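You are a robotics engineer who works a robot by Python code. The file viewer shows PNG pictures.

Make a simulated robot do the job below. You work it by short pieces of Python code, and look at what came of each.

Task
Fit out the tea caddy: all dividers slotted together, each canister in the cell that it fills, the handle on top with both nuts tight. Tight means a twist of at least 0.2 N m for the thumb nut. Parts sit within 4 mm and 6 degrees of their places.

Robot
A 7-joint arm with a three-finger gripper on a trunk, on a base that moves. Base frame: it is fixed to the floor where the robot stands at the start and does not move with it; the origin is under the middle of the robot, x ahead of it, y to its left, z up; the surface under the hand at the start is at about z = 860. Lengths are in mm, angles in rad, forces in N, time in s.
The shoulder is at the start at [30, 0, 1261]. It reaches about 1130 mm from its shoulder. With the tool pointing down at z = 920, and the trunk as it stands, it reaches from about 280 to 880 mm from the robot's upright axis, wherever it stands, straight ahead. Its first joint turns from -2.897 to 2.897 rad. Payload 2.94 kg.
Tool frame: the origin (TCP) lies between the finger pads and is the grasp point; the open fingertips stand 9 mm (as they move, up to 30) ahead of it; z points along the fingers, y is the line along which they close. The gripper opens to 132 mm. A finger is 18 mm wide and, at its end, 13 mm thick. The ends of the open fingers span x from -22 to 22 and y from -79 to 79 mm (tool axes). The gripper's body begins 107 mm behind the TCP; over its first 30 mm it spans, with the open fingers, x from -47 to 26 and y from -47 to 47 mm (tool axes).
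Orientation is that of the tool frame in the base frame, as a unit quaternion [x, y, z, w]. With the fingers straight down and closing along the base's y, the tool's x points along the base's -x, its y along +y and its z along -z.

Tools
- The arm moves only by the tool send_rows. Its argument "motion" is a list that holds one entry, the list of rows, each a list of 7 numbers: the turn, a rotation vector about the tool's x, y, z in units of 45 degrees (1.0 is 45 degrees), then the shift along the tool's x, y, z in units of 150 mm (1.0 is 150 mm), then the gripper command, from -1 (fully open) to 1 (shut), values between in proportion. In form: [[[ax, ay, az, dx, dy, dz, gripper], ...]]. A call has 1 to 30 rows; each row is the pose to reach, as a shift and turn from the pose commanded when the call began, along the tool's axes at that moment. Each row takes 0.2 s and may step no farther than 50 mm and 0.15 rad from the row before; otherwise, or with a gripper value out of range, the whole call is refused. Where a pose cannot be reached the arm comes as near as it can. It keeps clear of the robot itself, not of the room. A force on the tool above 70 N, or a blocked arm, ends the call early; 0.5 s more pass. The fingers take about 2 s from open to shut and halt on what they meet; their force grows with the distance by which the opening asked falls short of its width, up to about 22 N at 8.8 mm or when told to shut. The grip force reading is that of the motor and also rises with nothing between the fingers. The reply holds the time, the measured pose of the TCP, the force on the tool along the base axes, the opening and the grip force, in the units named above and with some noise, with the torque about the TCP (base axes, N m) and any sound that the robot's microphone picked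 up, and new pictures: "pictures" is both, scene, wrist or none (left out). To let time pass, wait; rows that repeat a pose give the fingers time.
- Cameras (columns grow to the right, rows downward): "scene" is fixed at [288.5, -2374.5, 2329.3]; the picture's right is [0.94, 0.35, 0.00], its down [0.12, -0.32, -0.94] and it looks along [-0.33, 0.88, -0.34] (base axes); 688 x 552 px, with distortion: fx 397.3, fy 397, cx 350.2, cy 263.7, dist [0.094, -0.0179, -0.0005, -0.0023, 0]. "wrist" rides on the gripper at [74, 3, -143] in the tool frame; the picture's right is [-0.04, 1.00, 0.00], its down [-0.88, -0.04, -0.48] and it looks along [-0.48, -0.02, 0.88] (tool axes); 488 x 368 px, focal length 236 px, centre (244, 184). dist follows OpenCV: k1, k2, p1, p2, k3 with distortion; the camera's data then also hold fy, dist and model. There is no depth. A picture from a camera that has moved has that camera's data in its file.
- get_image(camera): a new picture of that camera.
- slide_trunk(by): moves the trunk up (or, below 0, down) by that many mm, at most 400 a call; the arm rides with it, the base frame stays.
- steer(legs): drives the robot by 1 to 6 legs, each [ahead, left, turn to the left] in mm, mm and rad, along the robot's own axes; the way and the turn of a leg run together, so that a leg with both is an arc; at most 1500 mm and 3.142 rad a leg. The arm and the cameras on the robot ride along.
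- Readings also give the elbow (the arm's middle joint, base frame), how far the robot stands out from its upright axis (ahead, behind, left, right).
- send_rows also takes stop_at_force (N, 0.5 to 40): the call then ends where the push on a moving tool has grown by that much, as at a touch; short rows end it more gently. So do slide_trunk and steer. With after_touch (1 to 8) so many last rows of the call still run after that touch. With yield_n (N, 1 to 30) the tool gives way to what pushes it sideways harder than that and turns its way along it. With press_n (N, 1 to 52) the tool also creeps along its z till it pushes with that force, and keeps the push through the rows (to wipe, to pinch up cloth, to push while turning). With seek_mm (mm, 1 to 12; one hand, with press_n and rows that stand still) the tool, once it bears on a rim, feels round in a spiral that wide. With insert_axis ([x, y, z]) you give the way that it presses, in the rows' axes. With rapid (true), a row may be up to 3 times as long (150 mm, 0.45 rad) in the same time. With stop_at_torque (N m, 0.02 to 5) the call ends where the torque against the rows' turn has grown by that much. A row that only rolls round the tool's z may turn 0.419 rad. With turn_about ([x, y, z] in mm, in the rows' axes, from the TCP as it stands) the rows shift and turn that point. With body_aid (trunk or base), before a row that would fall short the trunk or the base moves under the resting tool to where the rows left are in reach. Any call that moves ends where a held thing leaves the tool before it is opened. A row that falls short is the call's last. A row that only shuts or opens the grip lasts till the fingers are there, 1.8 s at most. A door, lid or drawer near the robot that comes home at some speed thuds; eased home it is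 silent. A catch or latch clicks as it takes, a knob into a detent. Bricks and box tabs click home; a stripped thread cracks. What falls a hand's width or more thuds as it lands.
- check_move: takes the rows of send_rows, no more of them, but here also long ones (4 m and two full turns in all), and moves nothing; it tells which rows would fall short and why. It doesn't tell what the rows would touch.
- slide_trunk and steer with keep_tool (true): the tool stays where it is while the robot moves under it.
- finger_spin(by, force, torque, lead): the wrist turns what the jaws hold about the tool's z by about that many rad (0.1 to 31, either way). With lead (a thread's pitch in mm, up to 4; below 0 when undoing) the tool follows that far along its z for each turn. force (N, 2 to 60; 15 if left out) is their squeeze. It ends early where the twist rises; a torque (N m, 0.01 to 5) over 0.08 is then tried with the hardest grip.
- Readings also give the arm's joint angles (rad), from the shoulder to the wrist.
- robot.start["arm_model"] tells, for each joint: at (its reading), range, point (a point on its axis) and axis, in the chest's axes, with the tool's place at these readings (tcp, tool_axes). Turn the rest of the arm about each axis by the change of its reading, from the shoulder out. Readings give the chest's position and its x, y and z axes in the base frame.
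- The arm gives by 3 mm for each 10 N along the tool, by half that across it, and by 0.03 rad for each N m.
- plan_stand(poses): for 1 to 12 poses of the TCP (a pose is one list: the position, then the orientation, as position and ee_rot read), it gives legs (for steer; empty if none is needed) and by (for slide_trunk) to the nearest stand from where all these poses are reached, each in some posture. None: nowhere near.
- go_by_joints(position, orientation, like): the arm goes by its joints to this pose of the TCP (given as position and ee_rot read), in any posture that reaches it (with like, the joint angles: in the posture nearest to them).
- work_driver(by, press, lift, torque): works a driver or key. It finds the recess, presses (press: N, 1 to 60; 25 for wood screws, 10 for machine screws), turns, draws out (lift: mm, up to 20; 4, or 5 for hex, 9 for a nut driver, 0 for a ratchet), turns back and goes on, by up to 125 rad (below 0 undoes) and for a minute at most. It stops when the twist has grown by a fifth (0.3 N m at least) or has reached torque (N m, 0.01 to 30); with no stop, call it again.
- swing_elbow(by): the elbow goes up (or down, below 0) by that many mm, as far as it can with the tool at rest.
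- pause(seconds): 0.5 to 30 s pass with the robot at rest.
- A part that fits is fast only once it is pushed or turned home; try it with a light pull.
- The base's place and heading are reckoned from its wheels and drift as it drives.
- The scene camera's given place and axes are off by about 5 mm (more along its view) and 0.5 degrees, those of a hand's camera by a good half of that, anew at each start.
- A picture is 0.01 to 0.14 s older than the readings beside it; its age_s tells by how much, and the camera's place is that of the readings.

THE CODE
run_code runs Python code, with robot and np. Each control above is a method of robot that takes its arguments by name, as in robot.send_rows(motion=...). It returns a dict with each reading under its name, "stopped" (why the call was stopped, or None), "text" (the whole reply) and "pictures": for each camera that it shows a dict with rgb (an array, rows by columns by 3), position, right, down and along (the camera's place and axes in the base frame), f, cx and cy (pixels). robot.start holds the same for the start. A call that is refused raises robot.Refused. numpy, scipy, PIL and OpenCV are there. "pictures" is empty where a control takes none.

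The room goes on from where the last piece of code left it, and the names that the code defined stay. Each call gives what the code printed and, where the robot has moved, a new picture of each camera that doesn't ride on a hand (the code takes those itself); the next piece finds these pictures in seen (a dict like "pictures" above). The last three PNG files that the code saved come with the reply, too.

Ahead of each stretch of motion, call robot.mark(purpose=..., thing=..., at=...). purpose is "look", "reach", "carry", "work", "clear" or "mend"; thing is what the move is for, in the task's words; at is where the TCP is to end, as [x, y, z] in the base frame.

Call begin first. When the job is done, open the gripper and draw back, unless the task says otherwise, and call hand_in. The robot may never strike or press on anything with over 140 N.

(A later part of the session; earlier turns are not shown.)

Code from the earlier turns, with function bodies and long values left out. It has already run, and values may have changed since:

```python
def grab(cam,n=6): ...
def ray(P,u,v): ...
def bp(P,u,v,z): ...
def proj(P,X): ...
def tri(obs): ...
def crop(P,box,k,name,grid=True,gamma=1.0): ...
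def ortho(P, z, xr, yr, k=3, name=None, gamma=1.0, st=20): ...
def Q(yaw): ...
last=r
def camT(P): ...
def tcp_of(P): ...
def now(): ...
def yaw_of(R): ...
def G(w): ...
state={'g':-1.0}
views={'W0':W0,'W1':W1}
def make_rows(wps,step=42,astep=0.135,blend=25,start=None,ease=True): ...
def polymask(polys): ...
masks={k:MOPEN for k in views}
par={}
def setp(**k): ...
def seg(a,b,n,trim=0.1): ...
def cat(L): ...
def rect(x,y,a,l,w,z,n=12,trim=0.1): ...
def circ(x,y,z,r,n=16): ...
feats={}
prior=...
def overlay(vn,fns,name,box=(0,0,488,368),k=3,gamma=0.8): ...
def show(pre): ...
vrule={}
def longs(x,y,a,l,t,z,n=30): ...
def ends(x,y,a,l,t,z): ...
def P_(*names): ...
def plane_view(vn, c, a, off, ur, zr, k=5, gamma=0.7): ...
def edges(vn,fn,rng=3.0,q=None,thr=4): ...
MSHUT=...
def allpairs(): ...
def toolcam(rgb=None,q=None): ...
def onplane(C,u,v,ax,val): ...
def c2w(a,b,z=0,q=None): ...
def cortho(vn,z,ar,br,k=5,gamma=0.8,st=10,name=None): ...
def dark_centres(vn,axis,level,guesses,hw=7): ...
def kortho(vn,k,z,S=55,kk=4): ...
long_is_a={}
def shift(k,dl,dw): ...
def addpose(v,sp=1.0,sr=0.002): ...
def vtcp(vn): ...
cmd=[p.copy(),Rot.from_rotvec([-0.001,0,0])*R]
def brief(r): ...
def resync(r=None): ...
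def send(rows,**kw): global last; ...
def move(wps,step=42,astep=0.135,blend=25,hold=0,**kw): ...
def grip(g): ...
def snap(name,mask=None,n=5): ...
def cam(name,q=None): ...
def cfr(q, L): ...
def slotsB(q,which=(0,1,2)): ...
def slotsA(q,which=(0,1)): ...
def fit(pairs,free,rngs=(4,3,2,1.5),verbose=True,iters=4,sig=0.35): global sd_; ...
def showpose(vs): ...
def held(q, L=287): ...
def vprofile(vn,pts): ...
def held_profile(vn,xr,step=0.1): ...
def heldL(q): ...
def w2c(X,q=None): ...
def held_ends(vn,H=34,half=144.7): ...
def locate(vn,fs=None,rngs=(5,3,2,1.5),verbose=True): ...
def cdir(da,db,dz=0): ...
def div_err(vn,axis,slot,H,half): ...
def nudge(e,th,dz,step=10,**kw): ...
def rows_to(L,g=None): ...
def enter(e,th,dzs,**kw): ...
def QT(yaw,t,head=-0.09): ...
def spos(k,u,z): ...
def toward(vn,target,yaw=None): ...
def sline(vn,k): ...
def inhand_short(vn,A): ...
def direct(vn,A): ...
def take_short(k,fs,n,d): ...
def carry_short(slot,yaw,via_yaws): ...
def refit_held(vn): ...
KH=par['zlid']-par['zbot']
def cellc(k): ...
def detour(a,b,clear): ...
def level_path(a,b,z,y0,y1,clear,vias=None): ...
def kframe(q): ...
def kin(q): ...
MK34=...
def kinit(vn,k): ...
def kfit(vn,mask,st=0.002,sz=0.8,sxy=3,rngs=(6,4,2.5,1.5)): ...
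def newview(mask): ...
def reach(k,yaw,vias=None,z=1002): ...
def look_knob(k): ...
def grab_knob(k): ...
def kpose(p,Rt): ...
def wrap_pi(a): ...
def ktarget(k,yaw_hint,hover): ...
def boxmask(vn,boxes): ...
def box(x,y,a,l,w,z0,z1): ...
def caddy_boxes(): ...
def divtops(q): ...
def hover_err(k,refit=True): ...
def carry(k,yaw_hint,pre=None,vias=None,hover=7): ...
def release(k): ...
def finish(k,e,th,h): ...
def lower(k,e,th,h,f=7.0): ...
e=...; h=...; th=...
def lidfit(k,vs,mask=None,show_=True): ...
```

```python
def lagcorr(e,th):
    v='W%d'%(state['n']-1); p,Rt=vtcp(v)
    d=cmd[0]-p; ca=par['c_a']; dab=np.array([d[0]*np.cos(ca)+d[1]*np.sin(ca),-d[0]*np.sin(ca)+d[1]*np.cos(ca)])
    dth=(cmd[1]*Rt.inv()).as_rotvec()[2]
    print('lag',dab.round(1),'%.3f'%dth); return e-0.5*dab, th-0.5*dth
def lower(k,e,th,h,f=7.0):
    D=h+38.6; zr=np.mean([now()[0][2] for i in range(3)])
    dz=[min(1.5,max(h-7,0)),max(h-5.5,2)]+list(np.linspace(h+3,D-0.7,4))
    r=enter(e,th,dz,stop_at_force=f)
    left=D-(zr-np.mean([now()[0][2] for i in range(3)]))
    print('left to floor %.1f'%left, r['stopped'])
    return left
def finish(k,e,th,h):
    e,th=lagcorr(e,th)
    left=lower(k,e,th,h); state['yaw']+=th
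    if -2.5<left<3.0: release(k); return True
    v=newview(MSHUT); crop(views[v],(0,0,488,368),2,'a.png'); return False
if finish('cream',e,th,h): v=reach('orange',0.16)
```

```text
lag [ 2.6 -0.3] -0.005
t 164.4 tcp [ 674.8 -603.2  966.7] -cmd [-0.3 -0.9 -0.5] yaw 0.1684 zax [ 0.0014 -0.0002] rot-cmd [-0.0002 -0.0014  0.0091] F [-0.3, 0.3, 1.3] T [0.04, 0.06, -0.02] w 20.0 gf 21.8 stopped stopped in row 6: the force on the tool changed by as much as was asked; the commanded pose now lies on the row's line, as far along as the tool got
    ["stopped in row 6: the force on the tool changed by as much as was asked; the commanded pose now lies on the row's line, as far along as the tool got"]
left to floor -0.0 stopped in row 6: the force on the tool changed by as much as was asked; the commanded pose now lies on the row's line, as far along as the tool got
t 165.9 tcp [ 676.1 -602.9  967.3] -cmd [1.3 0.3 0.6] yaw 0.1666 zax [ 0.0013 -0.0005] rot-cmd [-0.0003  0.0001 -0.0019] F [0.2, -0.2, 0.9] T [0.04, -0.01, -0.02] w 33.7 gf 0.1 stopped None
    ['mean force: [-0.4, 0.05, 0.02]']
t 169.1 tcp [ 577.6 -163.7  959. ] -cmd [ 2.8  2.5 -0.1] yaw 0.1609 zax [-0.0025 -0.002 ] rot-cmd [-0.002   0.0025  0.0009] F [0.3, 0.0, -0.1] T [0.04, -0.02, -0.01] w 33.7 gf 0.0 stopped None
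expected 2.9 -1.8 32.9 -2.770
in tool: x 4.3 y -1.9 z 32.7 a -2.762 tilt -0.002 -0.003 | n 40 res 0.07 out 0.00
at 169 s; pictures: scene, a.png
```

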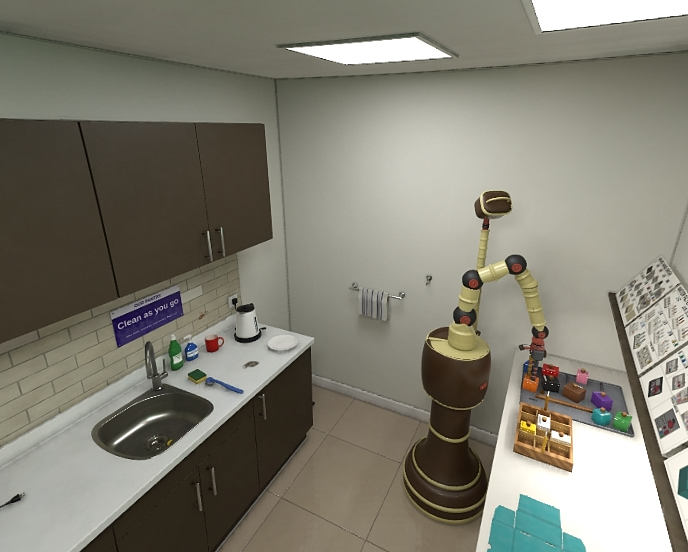

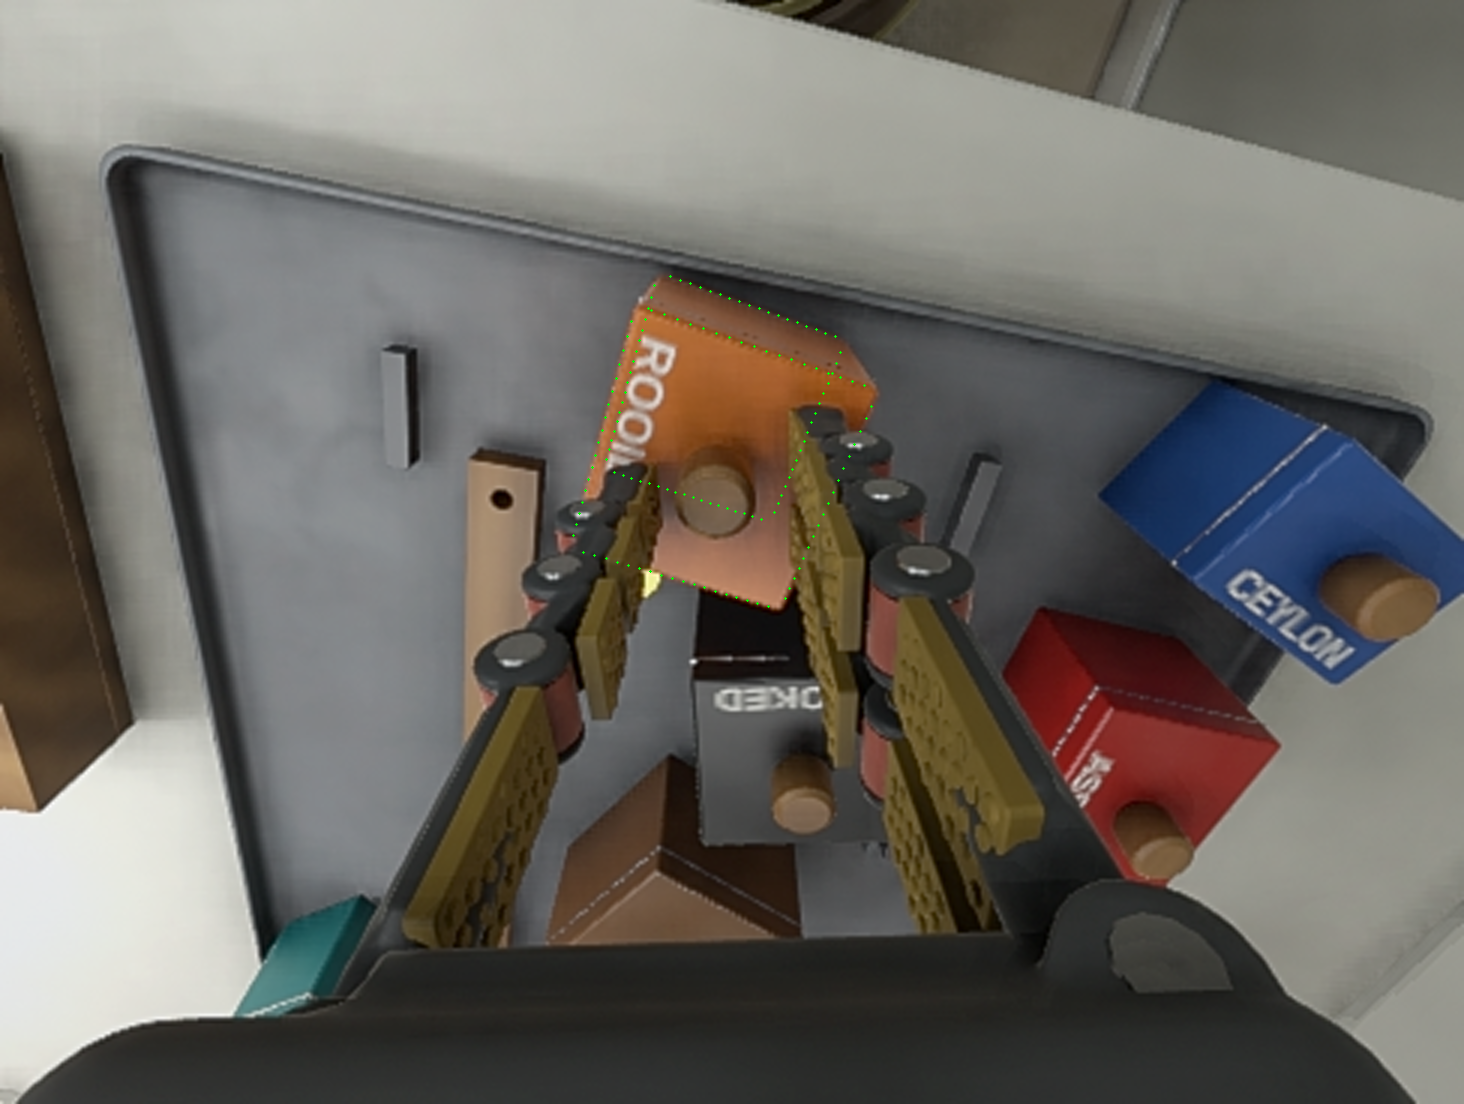

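```python
v=grab_knob('orange')
if 17<last['gripper_width']<22:
    e,th,h=carry('orange',-1.30)
```

```text
shift [4.3 0.  0. ]
t 170.8 tcp [ 572.7 -164.3  958.5] -cmd [ 2.2  2.6 -0.7] yaw 0.1598 zax [-0.0026 -0.0027] rot-cmd [-0.0027  0.0026 -0.0002] F [0.4, 0.3, 0.2] T [-0.01, 0.0, -0.02] w 19.8 gf 21.9 stopped None
    ['mean force: [-0.59, -0.37, -0.07]']
in tool: x -0.8 y 0.1 z 32.5 a -2.756 tilt -0.002 -0.003 | n 37 res 0.07 out 0.03
t 175.1 tcp [ 533.9 -650.5 1015.7] -cmd [ 2.   1.1 -0. ] yaw -1.2876 zax [-0.002  -0.0041] rot-cmd [-0.0041  0.002   0.0003] F [0.6, 1.0, -1.4] T [-0.04, -0.02, 0.02] w 19.8 gf 22.0 stopped None
in tool: x -1.1 y 1.1 z 32.7 a -2.766 tilt -0.001 -0.004 | n 36 res 0.15 out 0.03
n 62 median abs res px 0.059 frac>0.7 0.0
W66 [ 0.2 -0.5 -0.5] [ 0.0002 -0.     -0.0005]
orange need da,db [-2.25  0.01] dyaw -0.010 bottom over rim 9.8 lean [ 0.    -0.007]
at 175 s; pictures: scene, b.png, a.png
```

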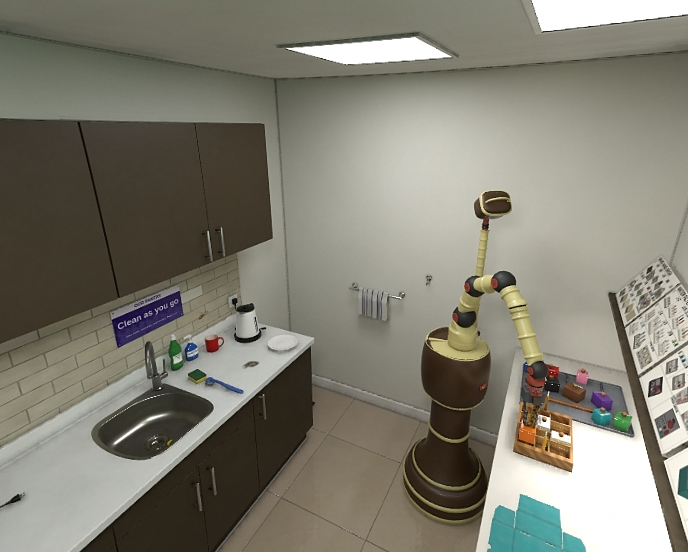

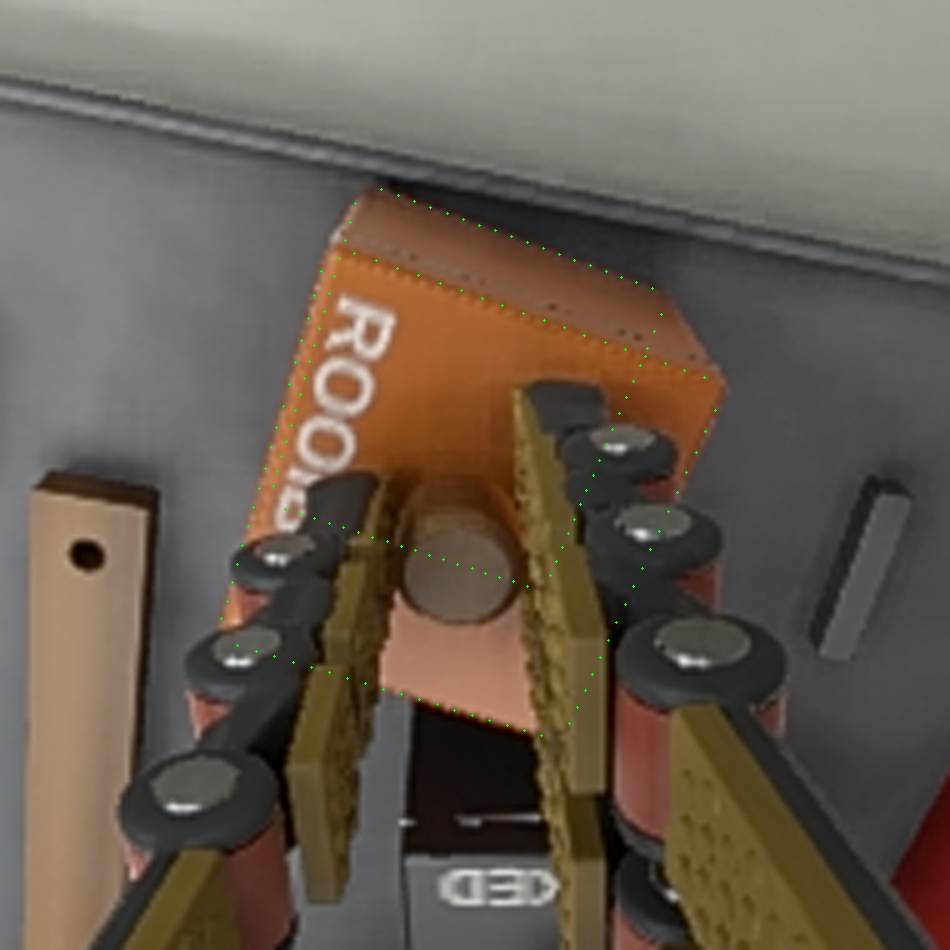

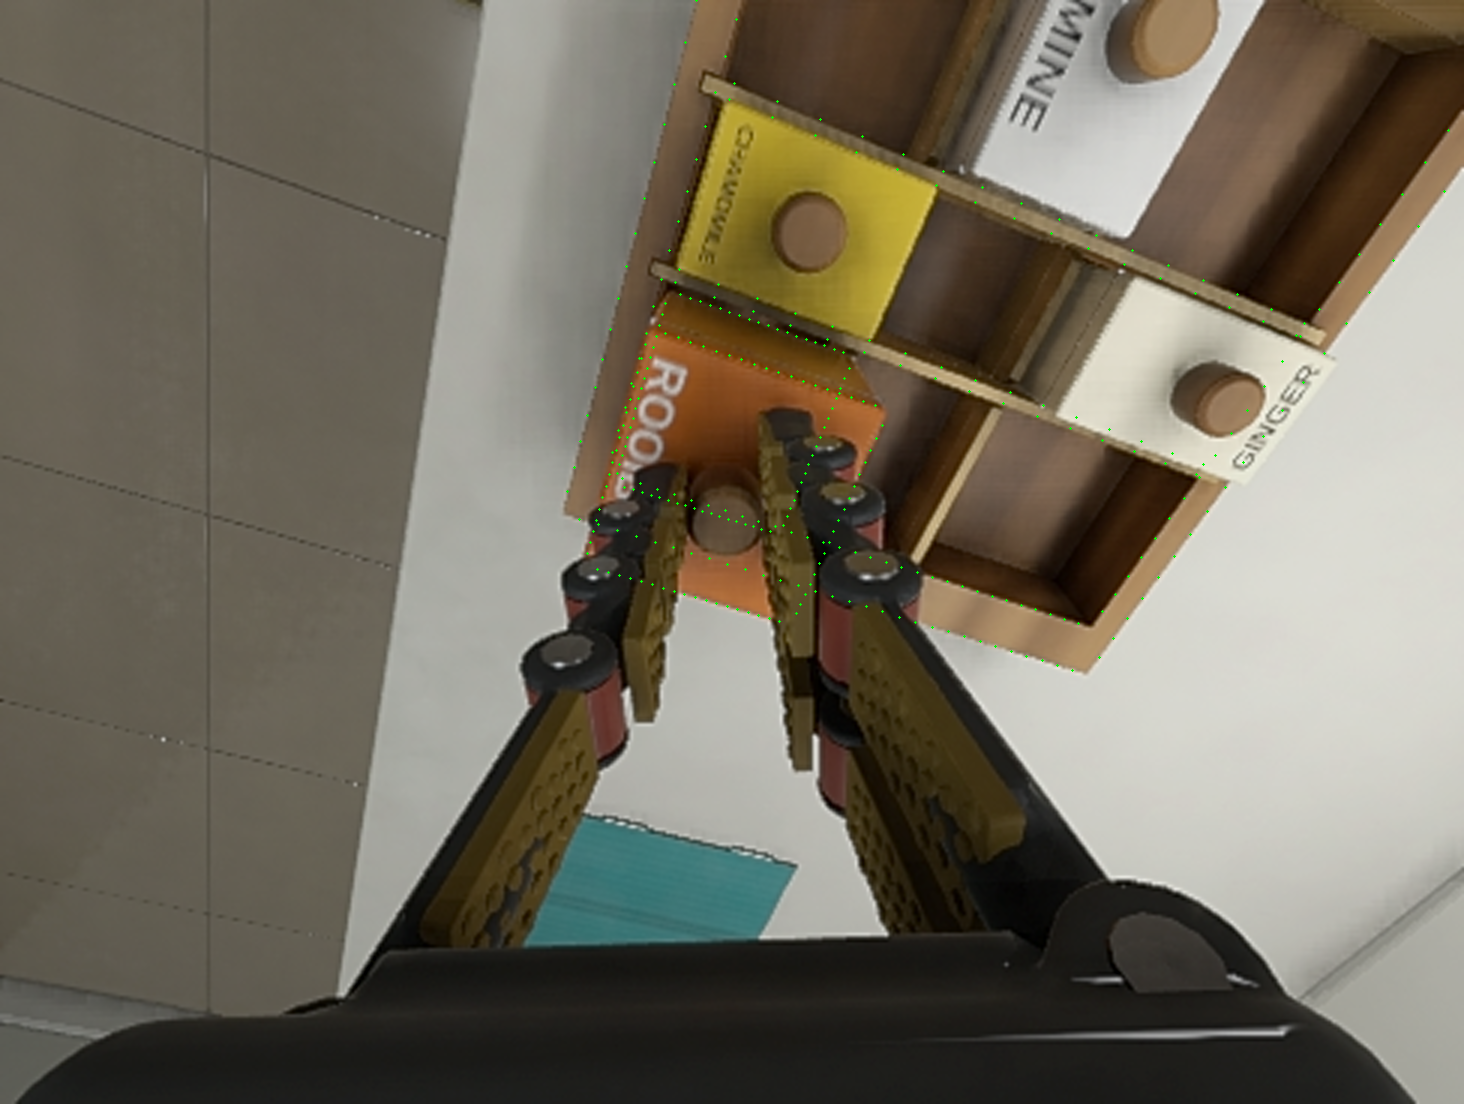

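```python
def lagcorr(e,th):
    v='W%d'%(state['n']-1); p,Rt=vtcp(v)
    d=cmd[0]-p; ca=par['c_a']; dab=np.array([d[0]*np.cos(ca)+d[1]*np.sin(ca),-d[0]*np.sin(ca)+d[1]*np.cos(ca)])
    dth=(cmd[1]*Rt.inv()).as_rotvec()[2]
    print('lag',dab.round(1),'%.3f'%dth); return e-np.array([0.5*max(dab[0],0)+0.1*min(dab[0],0),0.3*dab[1]]), th-0.2*dth
if finish('orange',e,th,h): v=reach('black',-1.30)
```

```text
lag [-1.4 -0.3] 0.000
t 177.7 tcp [ 530.3 -650.6  968.1] -cmd [0.4 0.7 0.1] yaw -1.2997 zax [ 0.0008 -0.0039] rot-cmd [-0.0039 -0.0008 -0.0015] F [3.4, -0.8, 0.0] T [-0.01, -0.15, 0.05] w 19.8 gf 21.9 stopped None
left to floor 0.9 None
t 178.5 tcp [ 529.3 -650.2  968.1] -cmd [-0.5  1.1  0.1] yaw -1.3003 zax [ 0.001  -0.0028] rot-cmd [-0.0028 -0.001  -0.0021] F [0.6, -0.6, 0.3] T [-0.02, -0.02, -0.01] w 33.5 gf 0.1 stopped None
    ['mean force: [1.18, -0.12, -0.74]']
t 182.8 tcp [ 676.9 -124.9  957.8] -cmd [ 1.2  2.5 -1.4] yaw -1.2989 zax [-0.0003 -0.0032] rot-cmd [-0.0032  0.0003  0.0011] F [-0.6, 0.2, 1.0] T [0.0, -0.01, 0.01] w 33.5 gf 0.0 stopped None
expected -0.9 -1.1 32.2 1.705
in tool: x -1.1 y -1.4 z 31.6 a 1.701 tilt -0.001 0.003 | n 37 res 0.15 out 0.00
at 183 s; pictures: scene, a.png
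```

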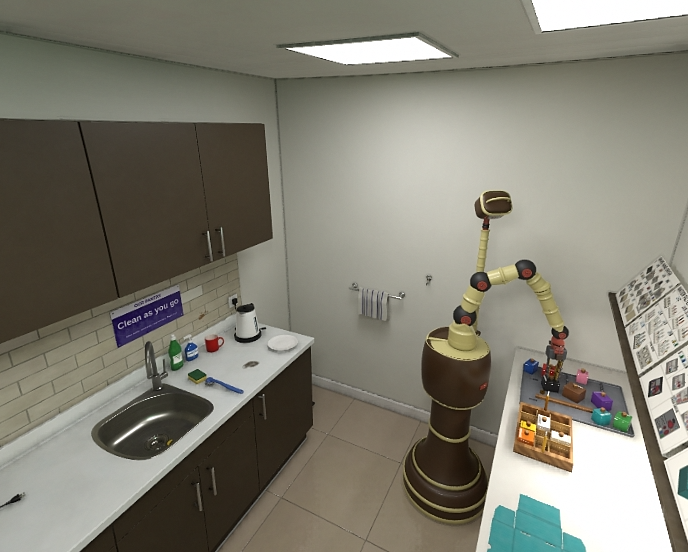

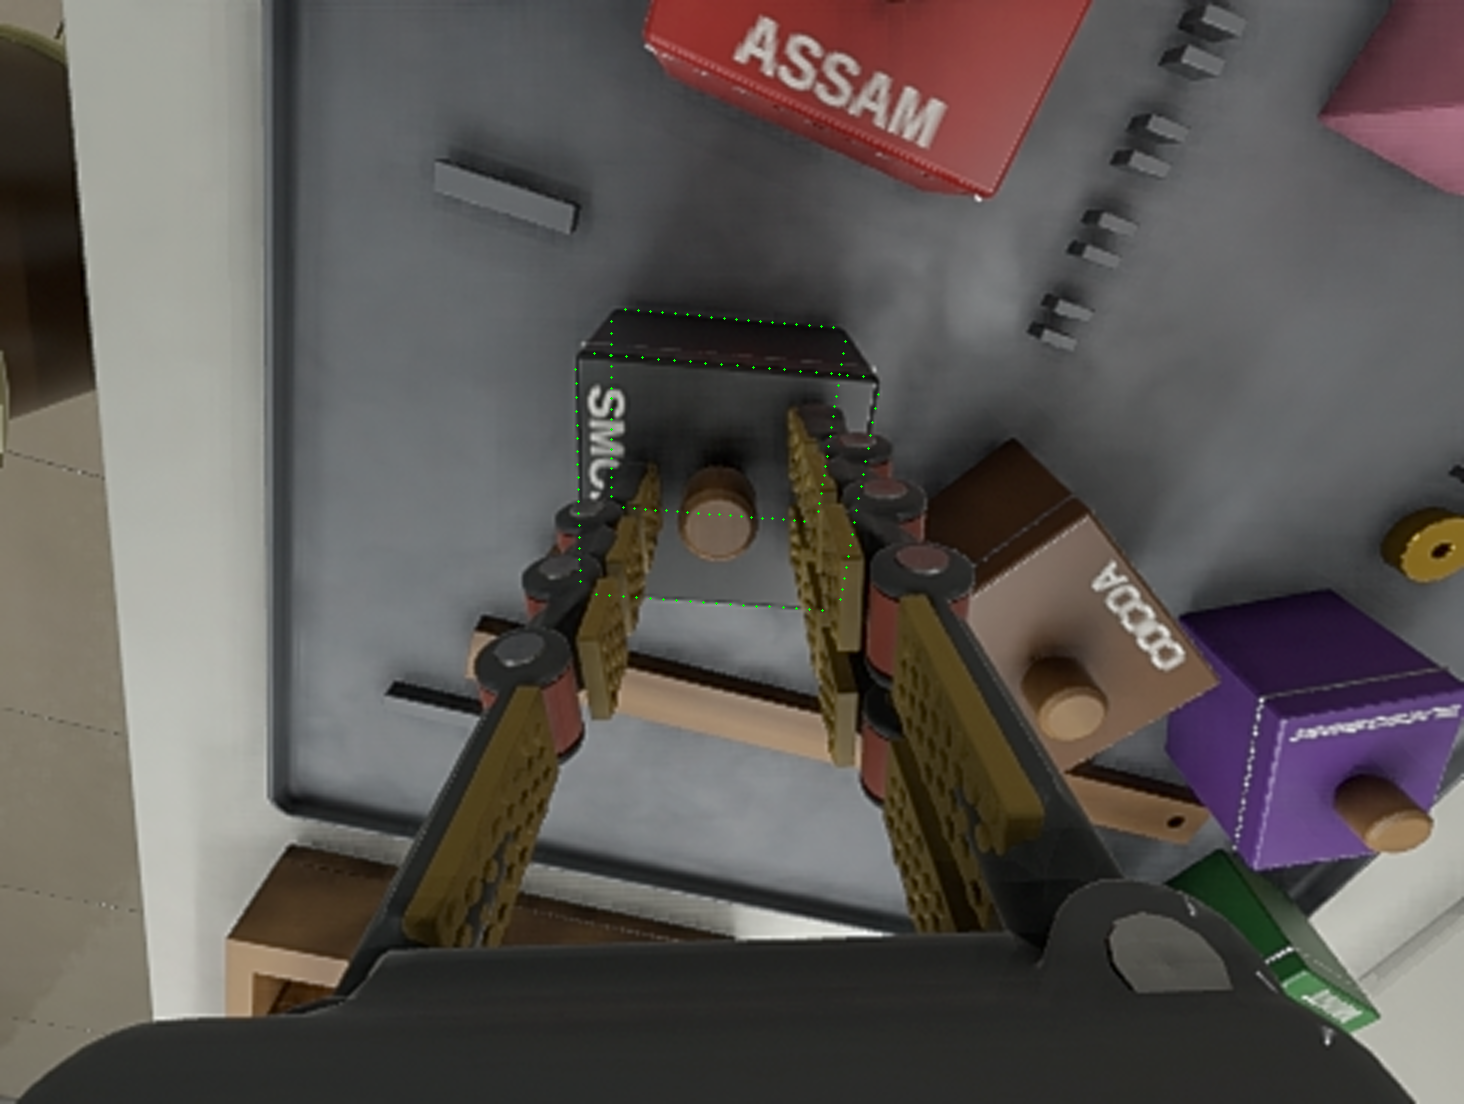

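```python
def lagcorr(e,th):
    v='W%d'%(state['n']-1); p,Rt=vtcp(v)
    d=cmd[0]-(p+np.array(last['position']))/2; ca=par['c_a']; dab=np.array([d[0]*np.cos(ca)+d[1]*np.sin(ca),-d[0]*np.sin(ca)+d[1]*np.cos(ca)])
    dth=(cmd[1]*Rt.inv()).as_rotvec()[2]
    print('lag',dab.round(1),'%.3f'%dth); return e-np.array([0.6*dab[0],0.4*dab[1]]), th-0.2*dth
v=grab_knob('black')
if 17<last['gripper_width']<22:
    e,th,h=carry('black',-1.54)
```

```text
t 184.2 tcp [ 677.2 -124.2  958.2] -cmd [ 1.6  3.2 -1. ] yaw -1.3067 zax [-0.     -0.0029] rot-cmd [-0.0029  0.     -0.0067] F [-0.2, -0.6, 0.0] T [-0.01, 0.0, -0.03] w 19.5 gf 21.9 stopped None
    ['mean force: [-0.03, 0.19, 0.02]']
in tool: x -1.0 y 0.3 z 32.4 a 1.696 tilt -0.001 0.003 | n 38 res 0.20 out 0.08
t 188.9 tcp [ 666.  -664.  1015.6] -cmd [-1.6  1.6  0. ] yaw -1.5553 zax [-0.0007 -0.0071] rot-cmd [-0.0071  0.0006 -0.0066] F [0.5, 0.0, -1.5] T [0.05, 0.05, -0.03] w 19.5 gf 21.7 stopped None
in tool: x -1.4 y 1.1 z 32.9 a 1.701 tilt -0.001 0.003 | n 36 res 0.22 out 0.00
n 34 median abs res px 0.138 frac>0.7 0.0
W69 [ 0.7 -0.6  0.5] [-0.0002 -0.      0.0003]
black need da,db [1.   0.49] dyaw 0.011 bottom over rim 9.8 lean [ 0.    -0.004]
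at 189 s; pictures: scene, b.png, a.png
```

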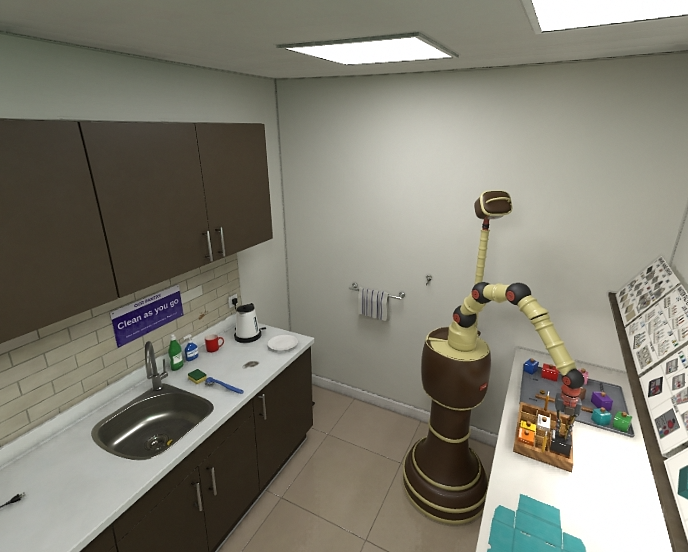

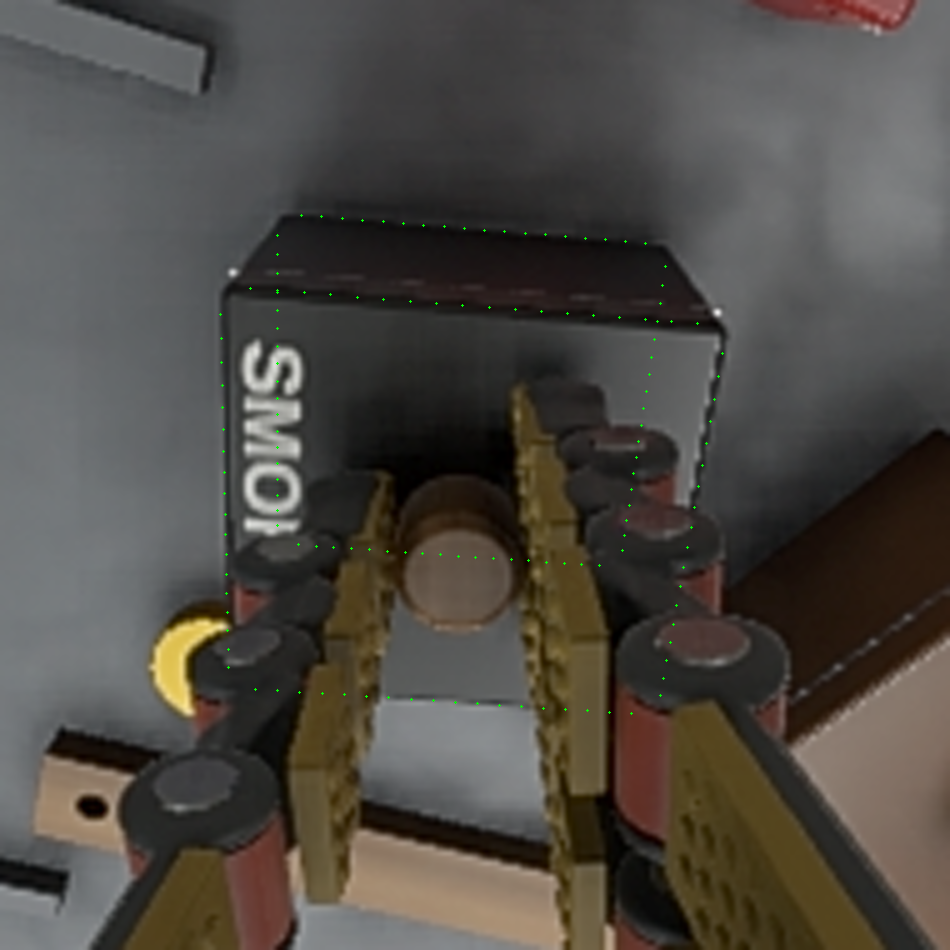

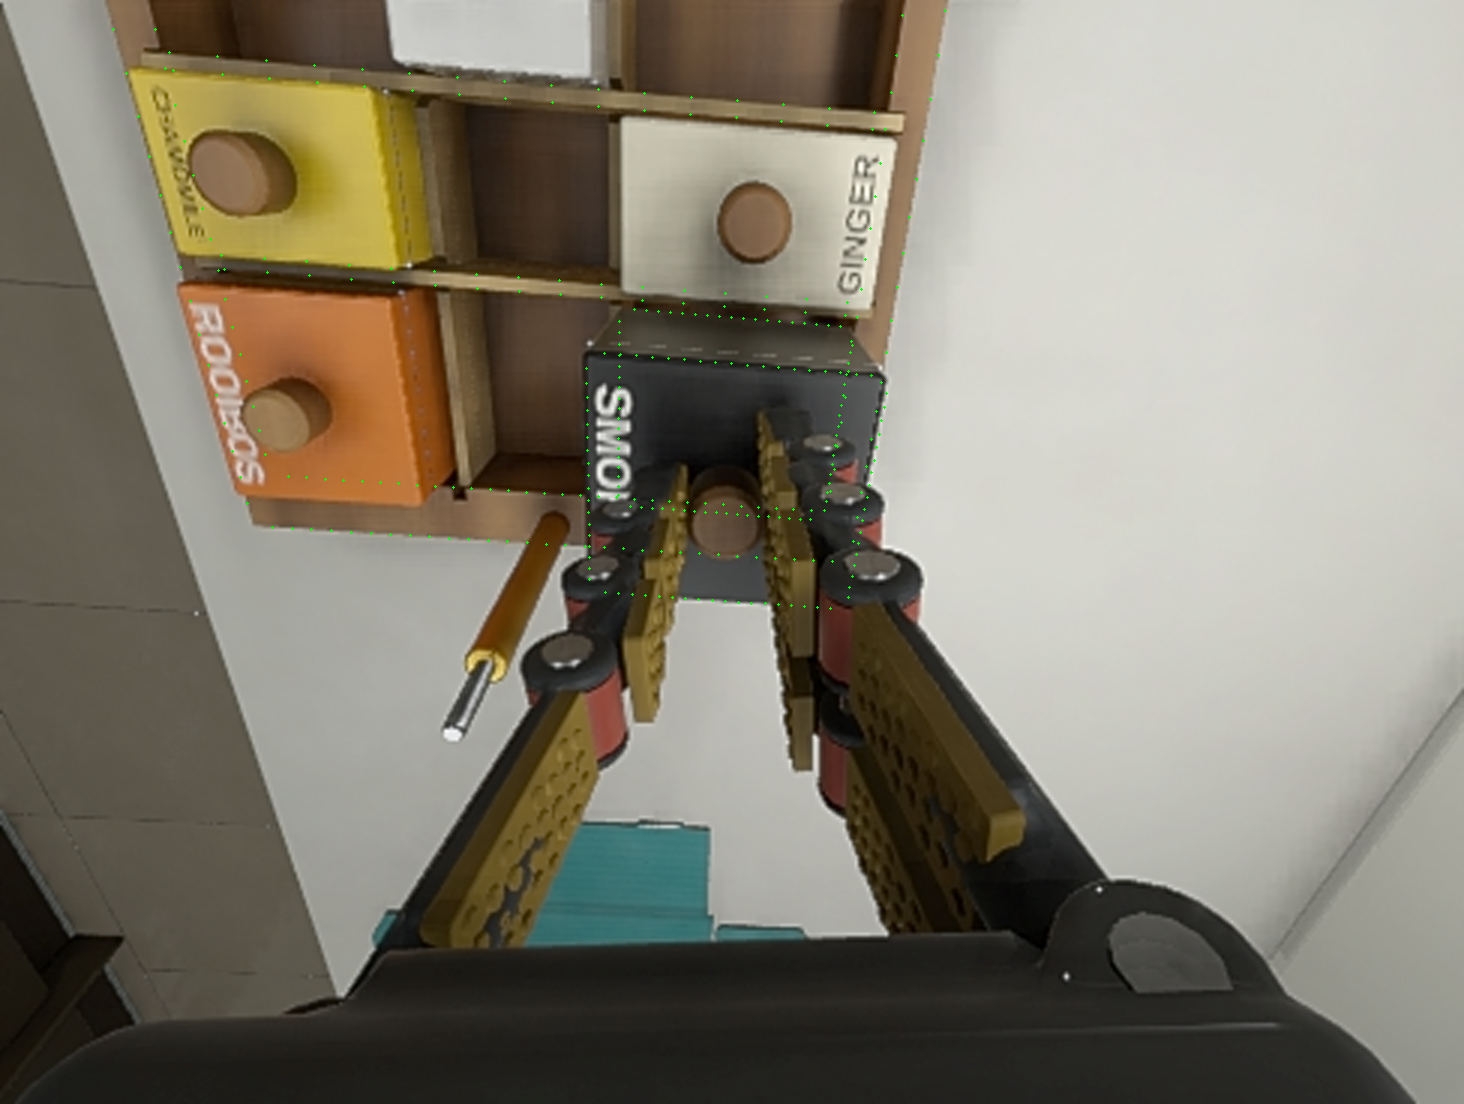

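```python
if finish('black',e,th,h): v=reach('blue',-2.06)
```

```text
lag [ 1.3 -1.1] 0.006
t 191.6 tcp [ 668.3 -664.2  968.3] -cmd [0.4 0.5 0.4] yaw -1.5462 zax [-0.0007 -0.0053] rot-cmd [-0.0054  0.0006 -0.0075] F [-0.7, -0.1, -1.4] T [-0.01, -0.03, 0.02] w 19.5 gf 22.0 stopped None
left to floor 1.7 None
t 192.3 tcp [ 667.7 -663.2  969.5] -cmd [-0.2  1.6  1.7] yaw -1.5459 zax [-0.0032 -0.0053] rot-cmd [-0.0053  0.0032 -0.0072] F [0.5, 0.3, -0.1] T [-0.02, -0.01, -0.01] w 33.8 gf 0.1 stopped None
    ['mean force: [0.01, -0.28, -1.03]']
t 197.2 tcp [586.5  19.5 958.4] -cmd [ 3.6  2.9 -0.7] yaw -2.0671 zax [-0.0004 -0.0043] rot-cmd [-0.0043  0.0004 -0.0071] F [0.3, 1.2, 0.3] T [-0.01, 0.02, 0.03] w 33.8 gf 0.2 stopped None
expected -3.7 -1.6 32.7 -0.009
in tool: x -3.5 y 0.7 z 32.7 a 0.002 tilt 0.002 0.004 | n 37 res 0.18 out 0.03
at 197 s; pictures: scene, a.png
```

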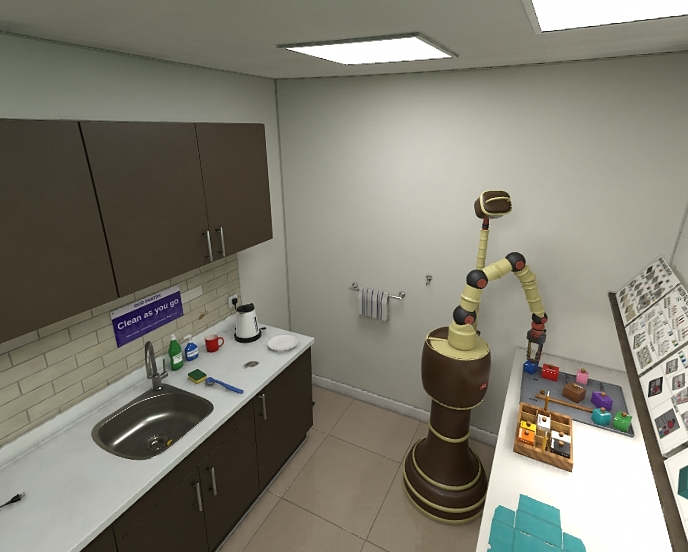

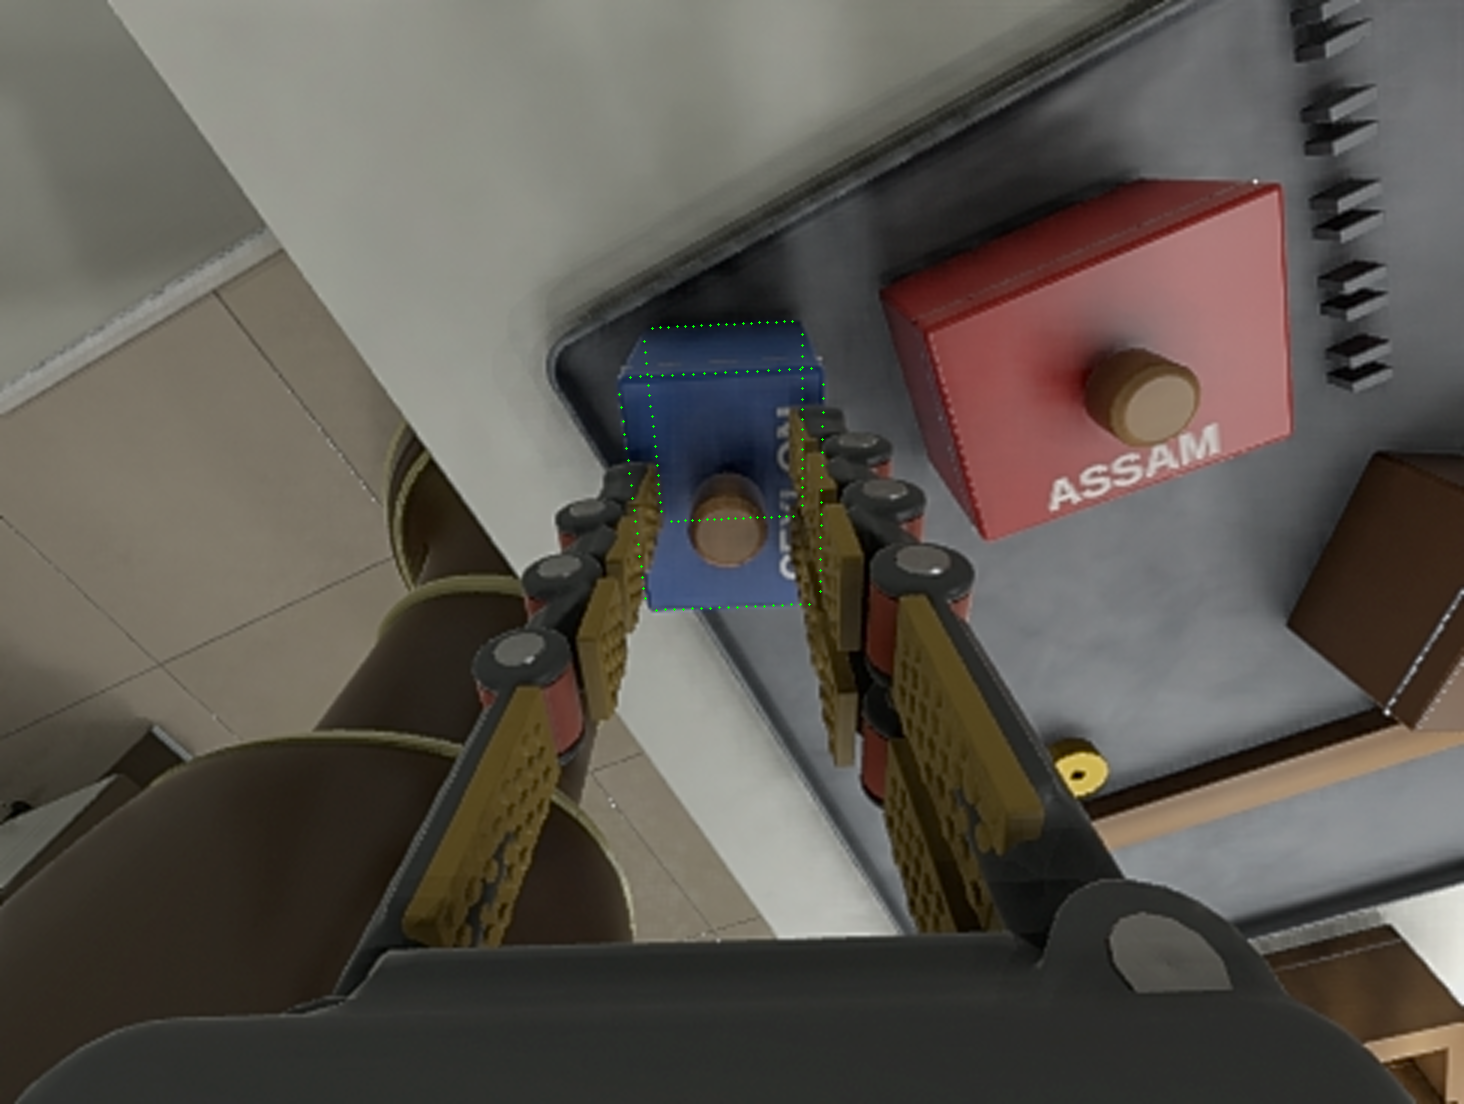

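```python
v=grab_knob('blue')
if 17<last['gripper_width']<22:
    e,th,h=carry('blue',-1.673)
```

```text
shift [-3.5  0.   0. ]
t 198.9 tcp [583.8  15.6 957.7] -cmd [ 2.6  2.1 -1.5] yaw -2.0668 zax [-0.0028 -0.0061] rot-cmd [-0.0062  0.0028 -0.0068] F [1.0, -0.4, 0.7] T [0.0, -0.02, 0.01] w 19.2 gf 21.7 stopped None
    ['mean force: [-0.2, -0.63, -0.35]']
in tool: x 0.7 y 1.5 z 32.7 a -0.008 tilt 0.002 0.005 | n 34 res 0.19 out 0.12
t 204.3 tcp [ 593.8 -657.8 1015.6] -cmd [-1.9  2.2 -0.3] yaw -1.6905 zax [ 0.001  -0.0019] rot-cmd [-0.0019 -0.0011 -0.0089] F [-0.7, 1.0, -0.6] T [0.01, 0.02, -0.01] w 19.2 gf 22.1 stopped None
in tool: x 1.7 y 0.8 z 31.2 a -0.010 tilt 0.002 0.018 | n 35 res 0.24 out 0.03
n 18 median abs res px 0.126 frac>0.7 0.0
W72 [ 0.4 -0.4  0. ] [-0.      0.0001  0.0003]
blue need da,db [ 2.45 -2.7 ] dyaw 0.007 bottom over rim 11.8 lean [0.001 0.016]
at 204 s; pictures: scene, b.png, a.png
```

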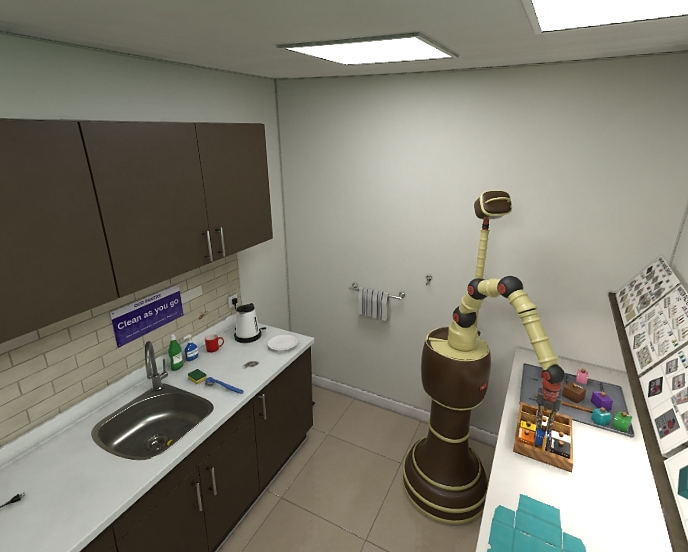

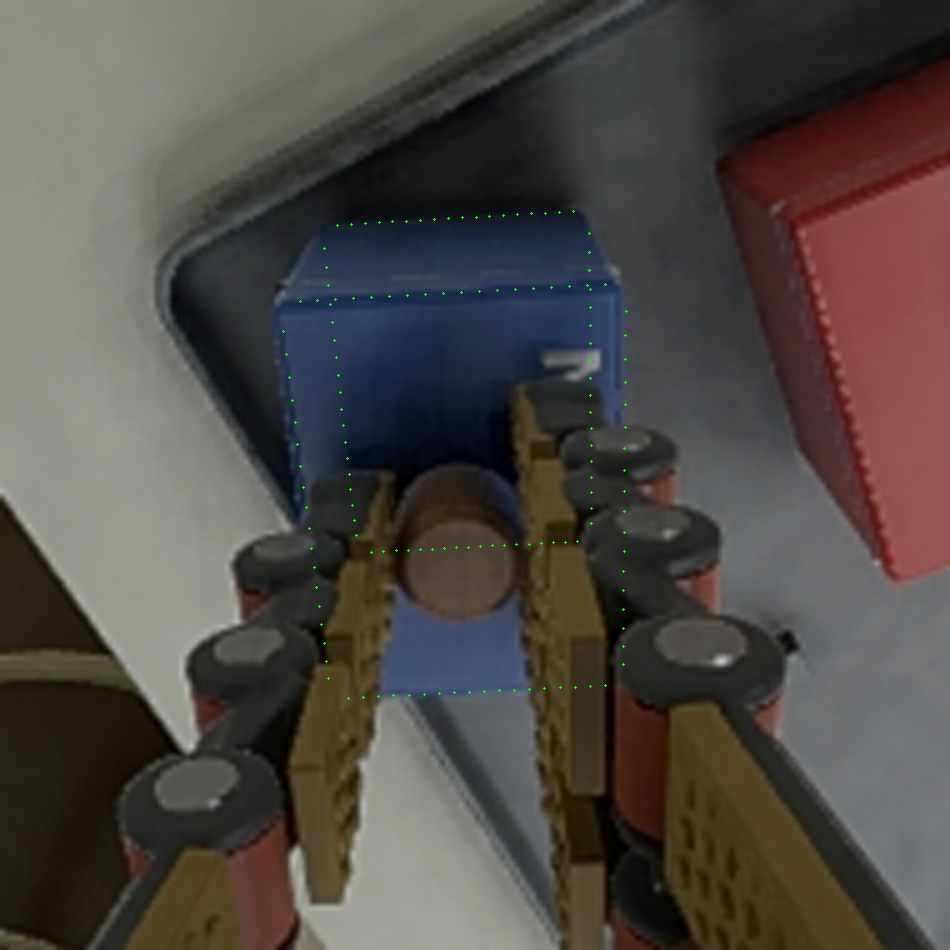

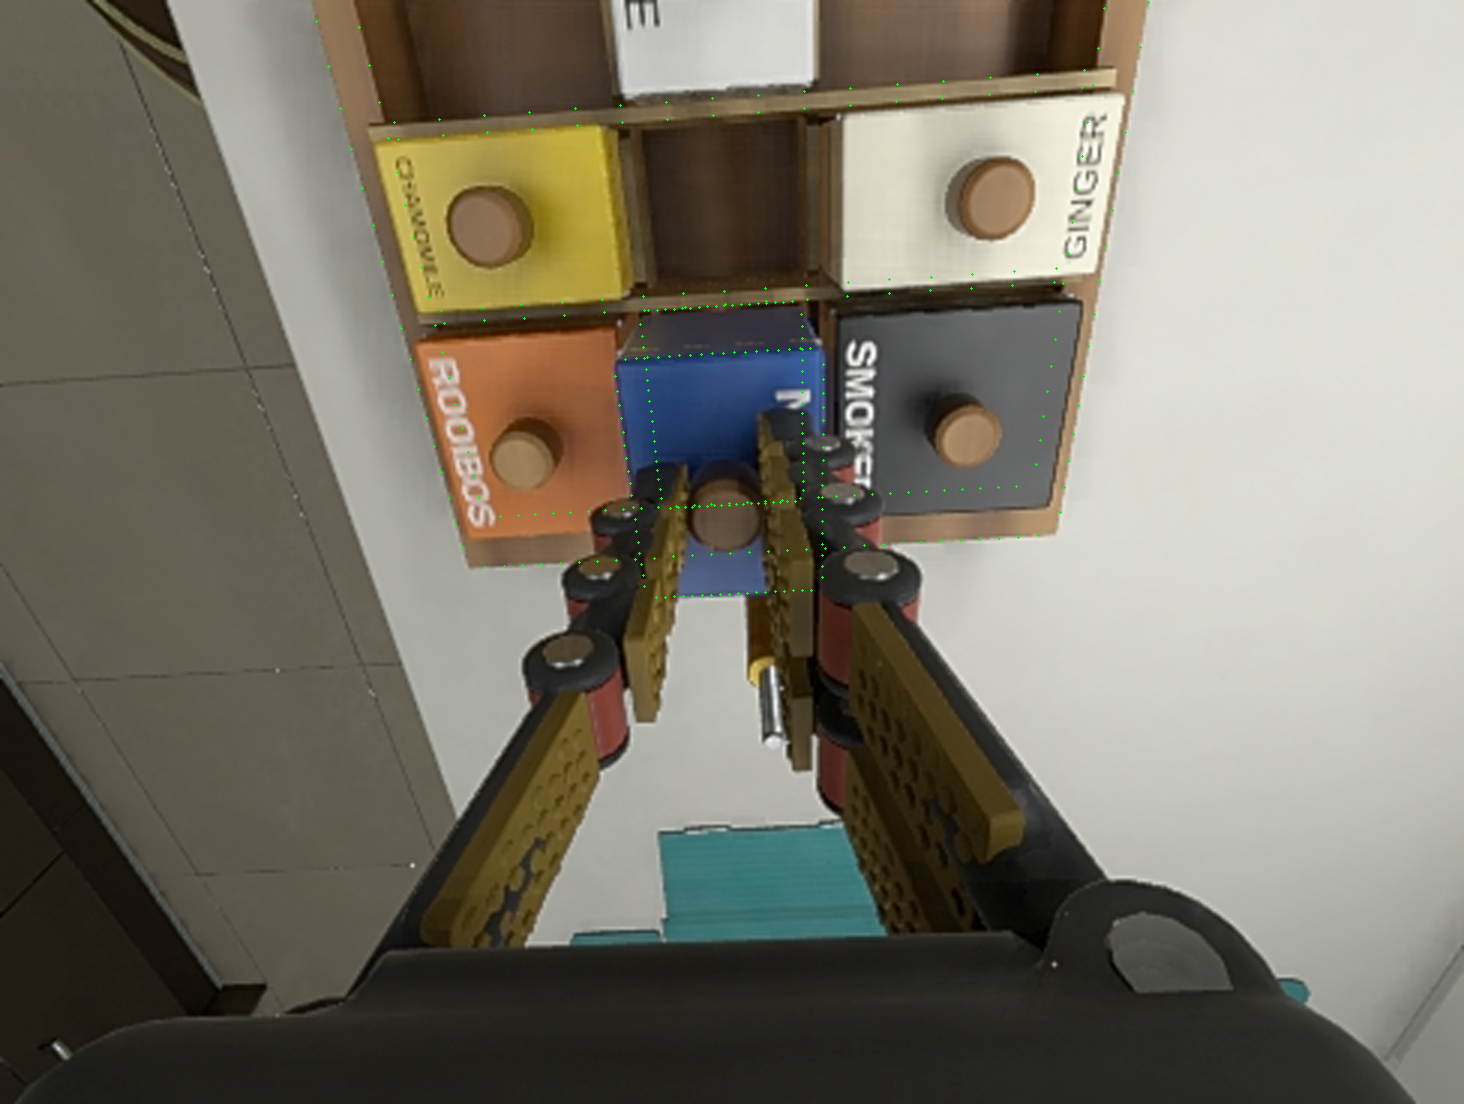

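```python
v='W72'; overlay('T:'+v,['kT','kB'],'b.png',(180,70,310,210),7)
a=views['W71']['rgb'].astype(float); b=views['W72']['rgb'].astype(float)
from PIL import Image
im=np.concatenate([a[80:210,190:300],b[80:210,190:300]],1); Image.fromarray(np.clip(im*1.6,0,255).astype(np.uint8)).resize((220*6,130*6),Image.BICUBIC).save('c.png')
```

```text
at 204 s; pictures: b.png, c.png
```

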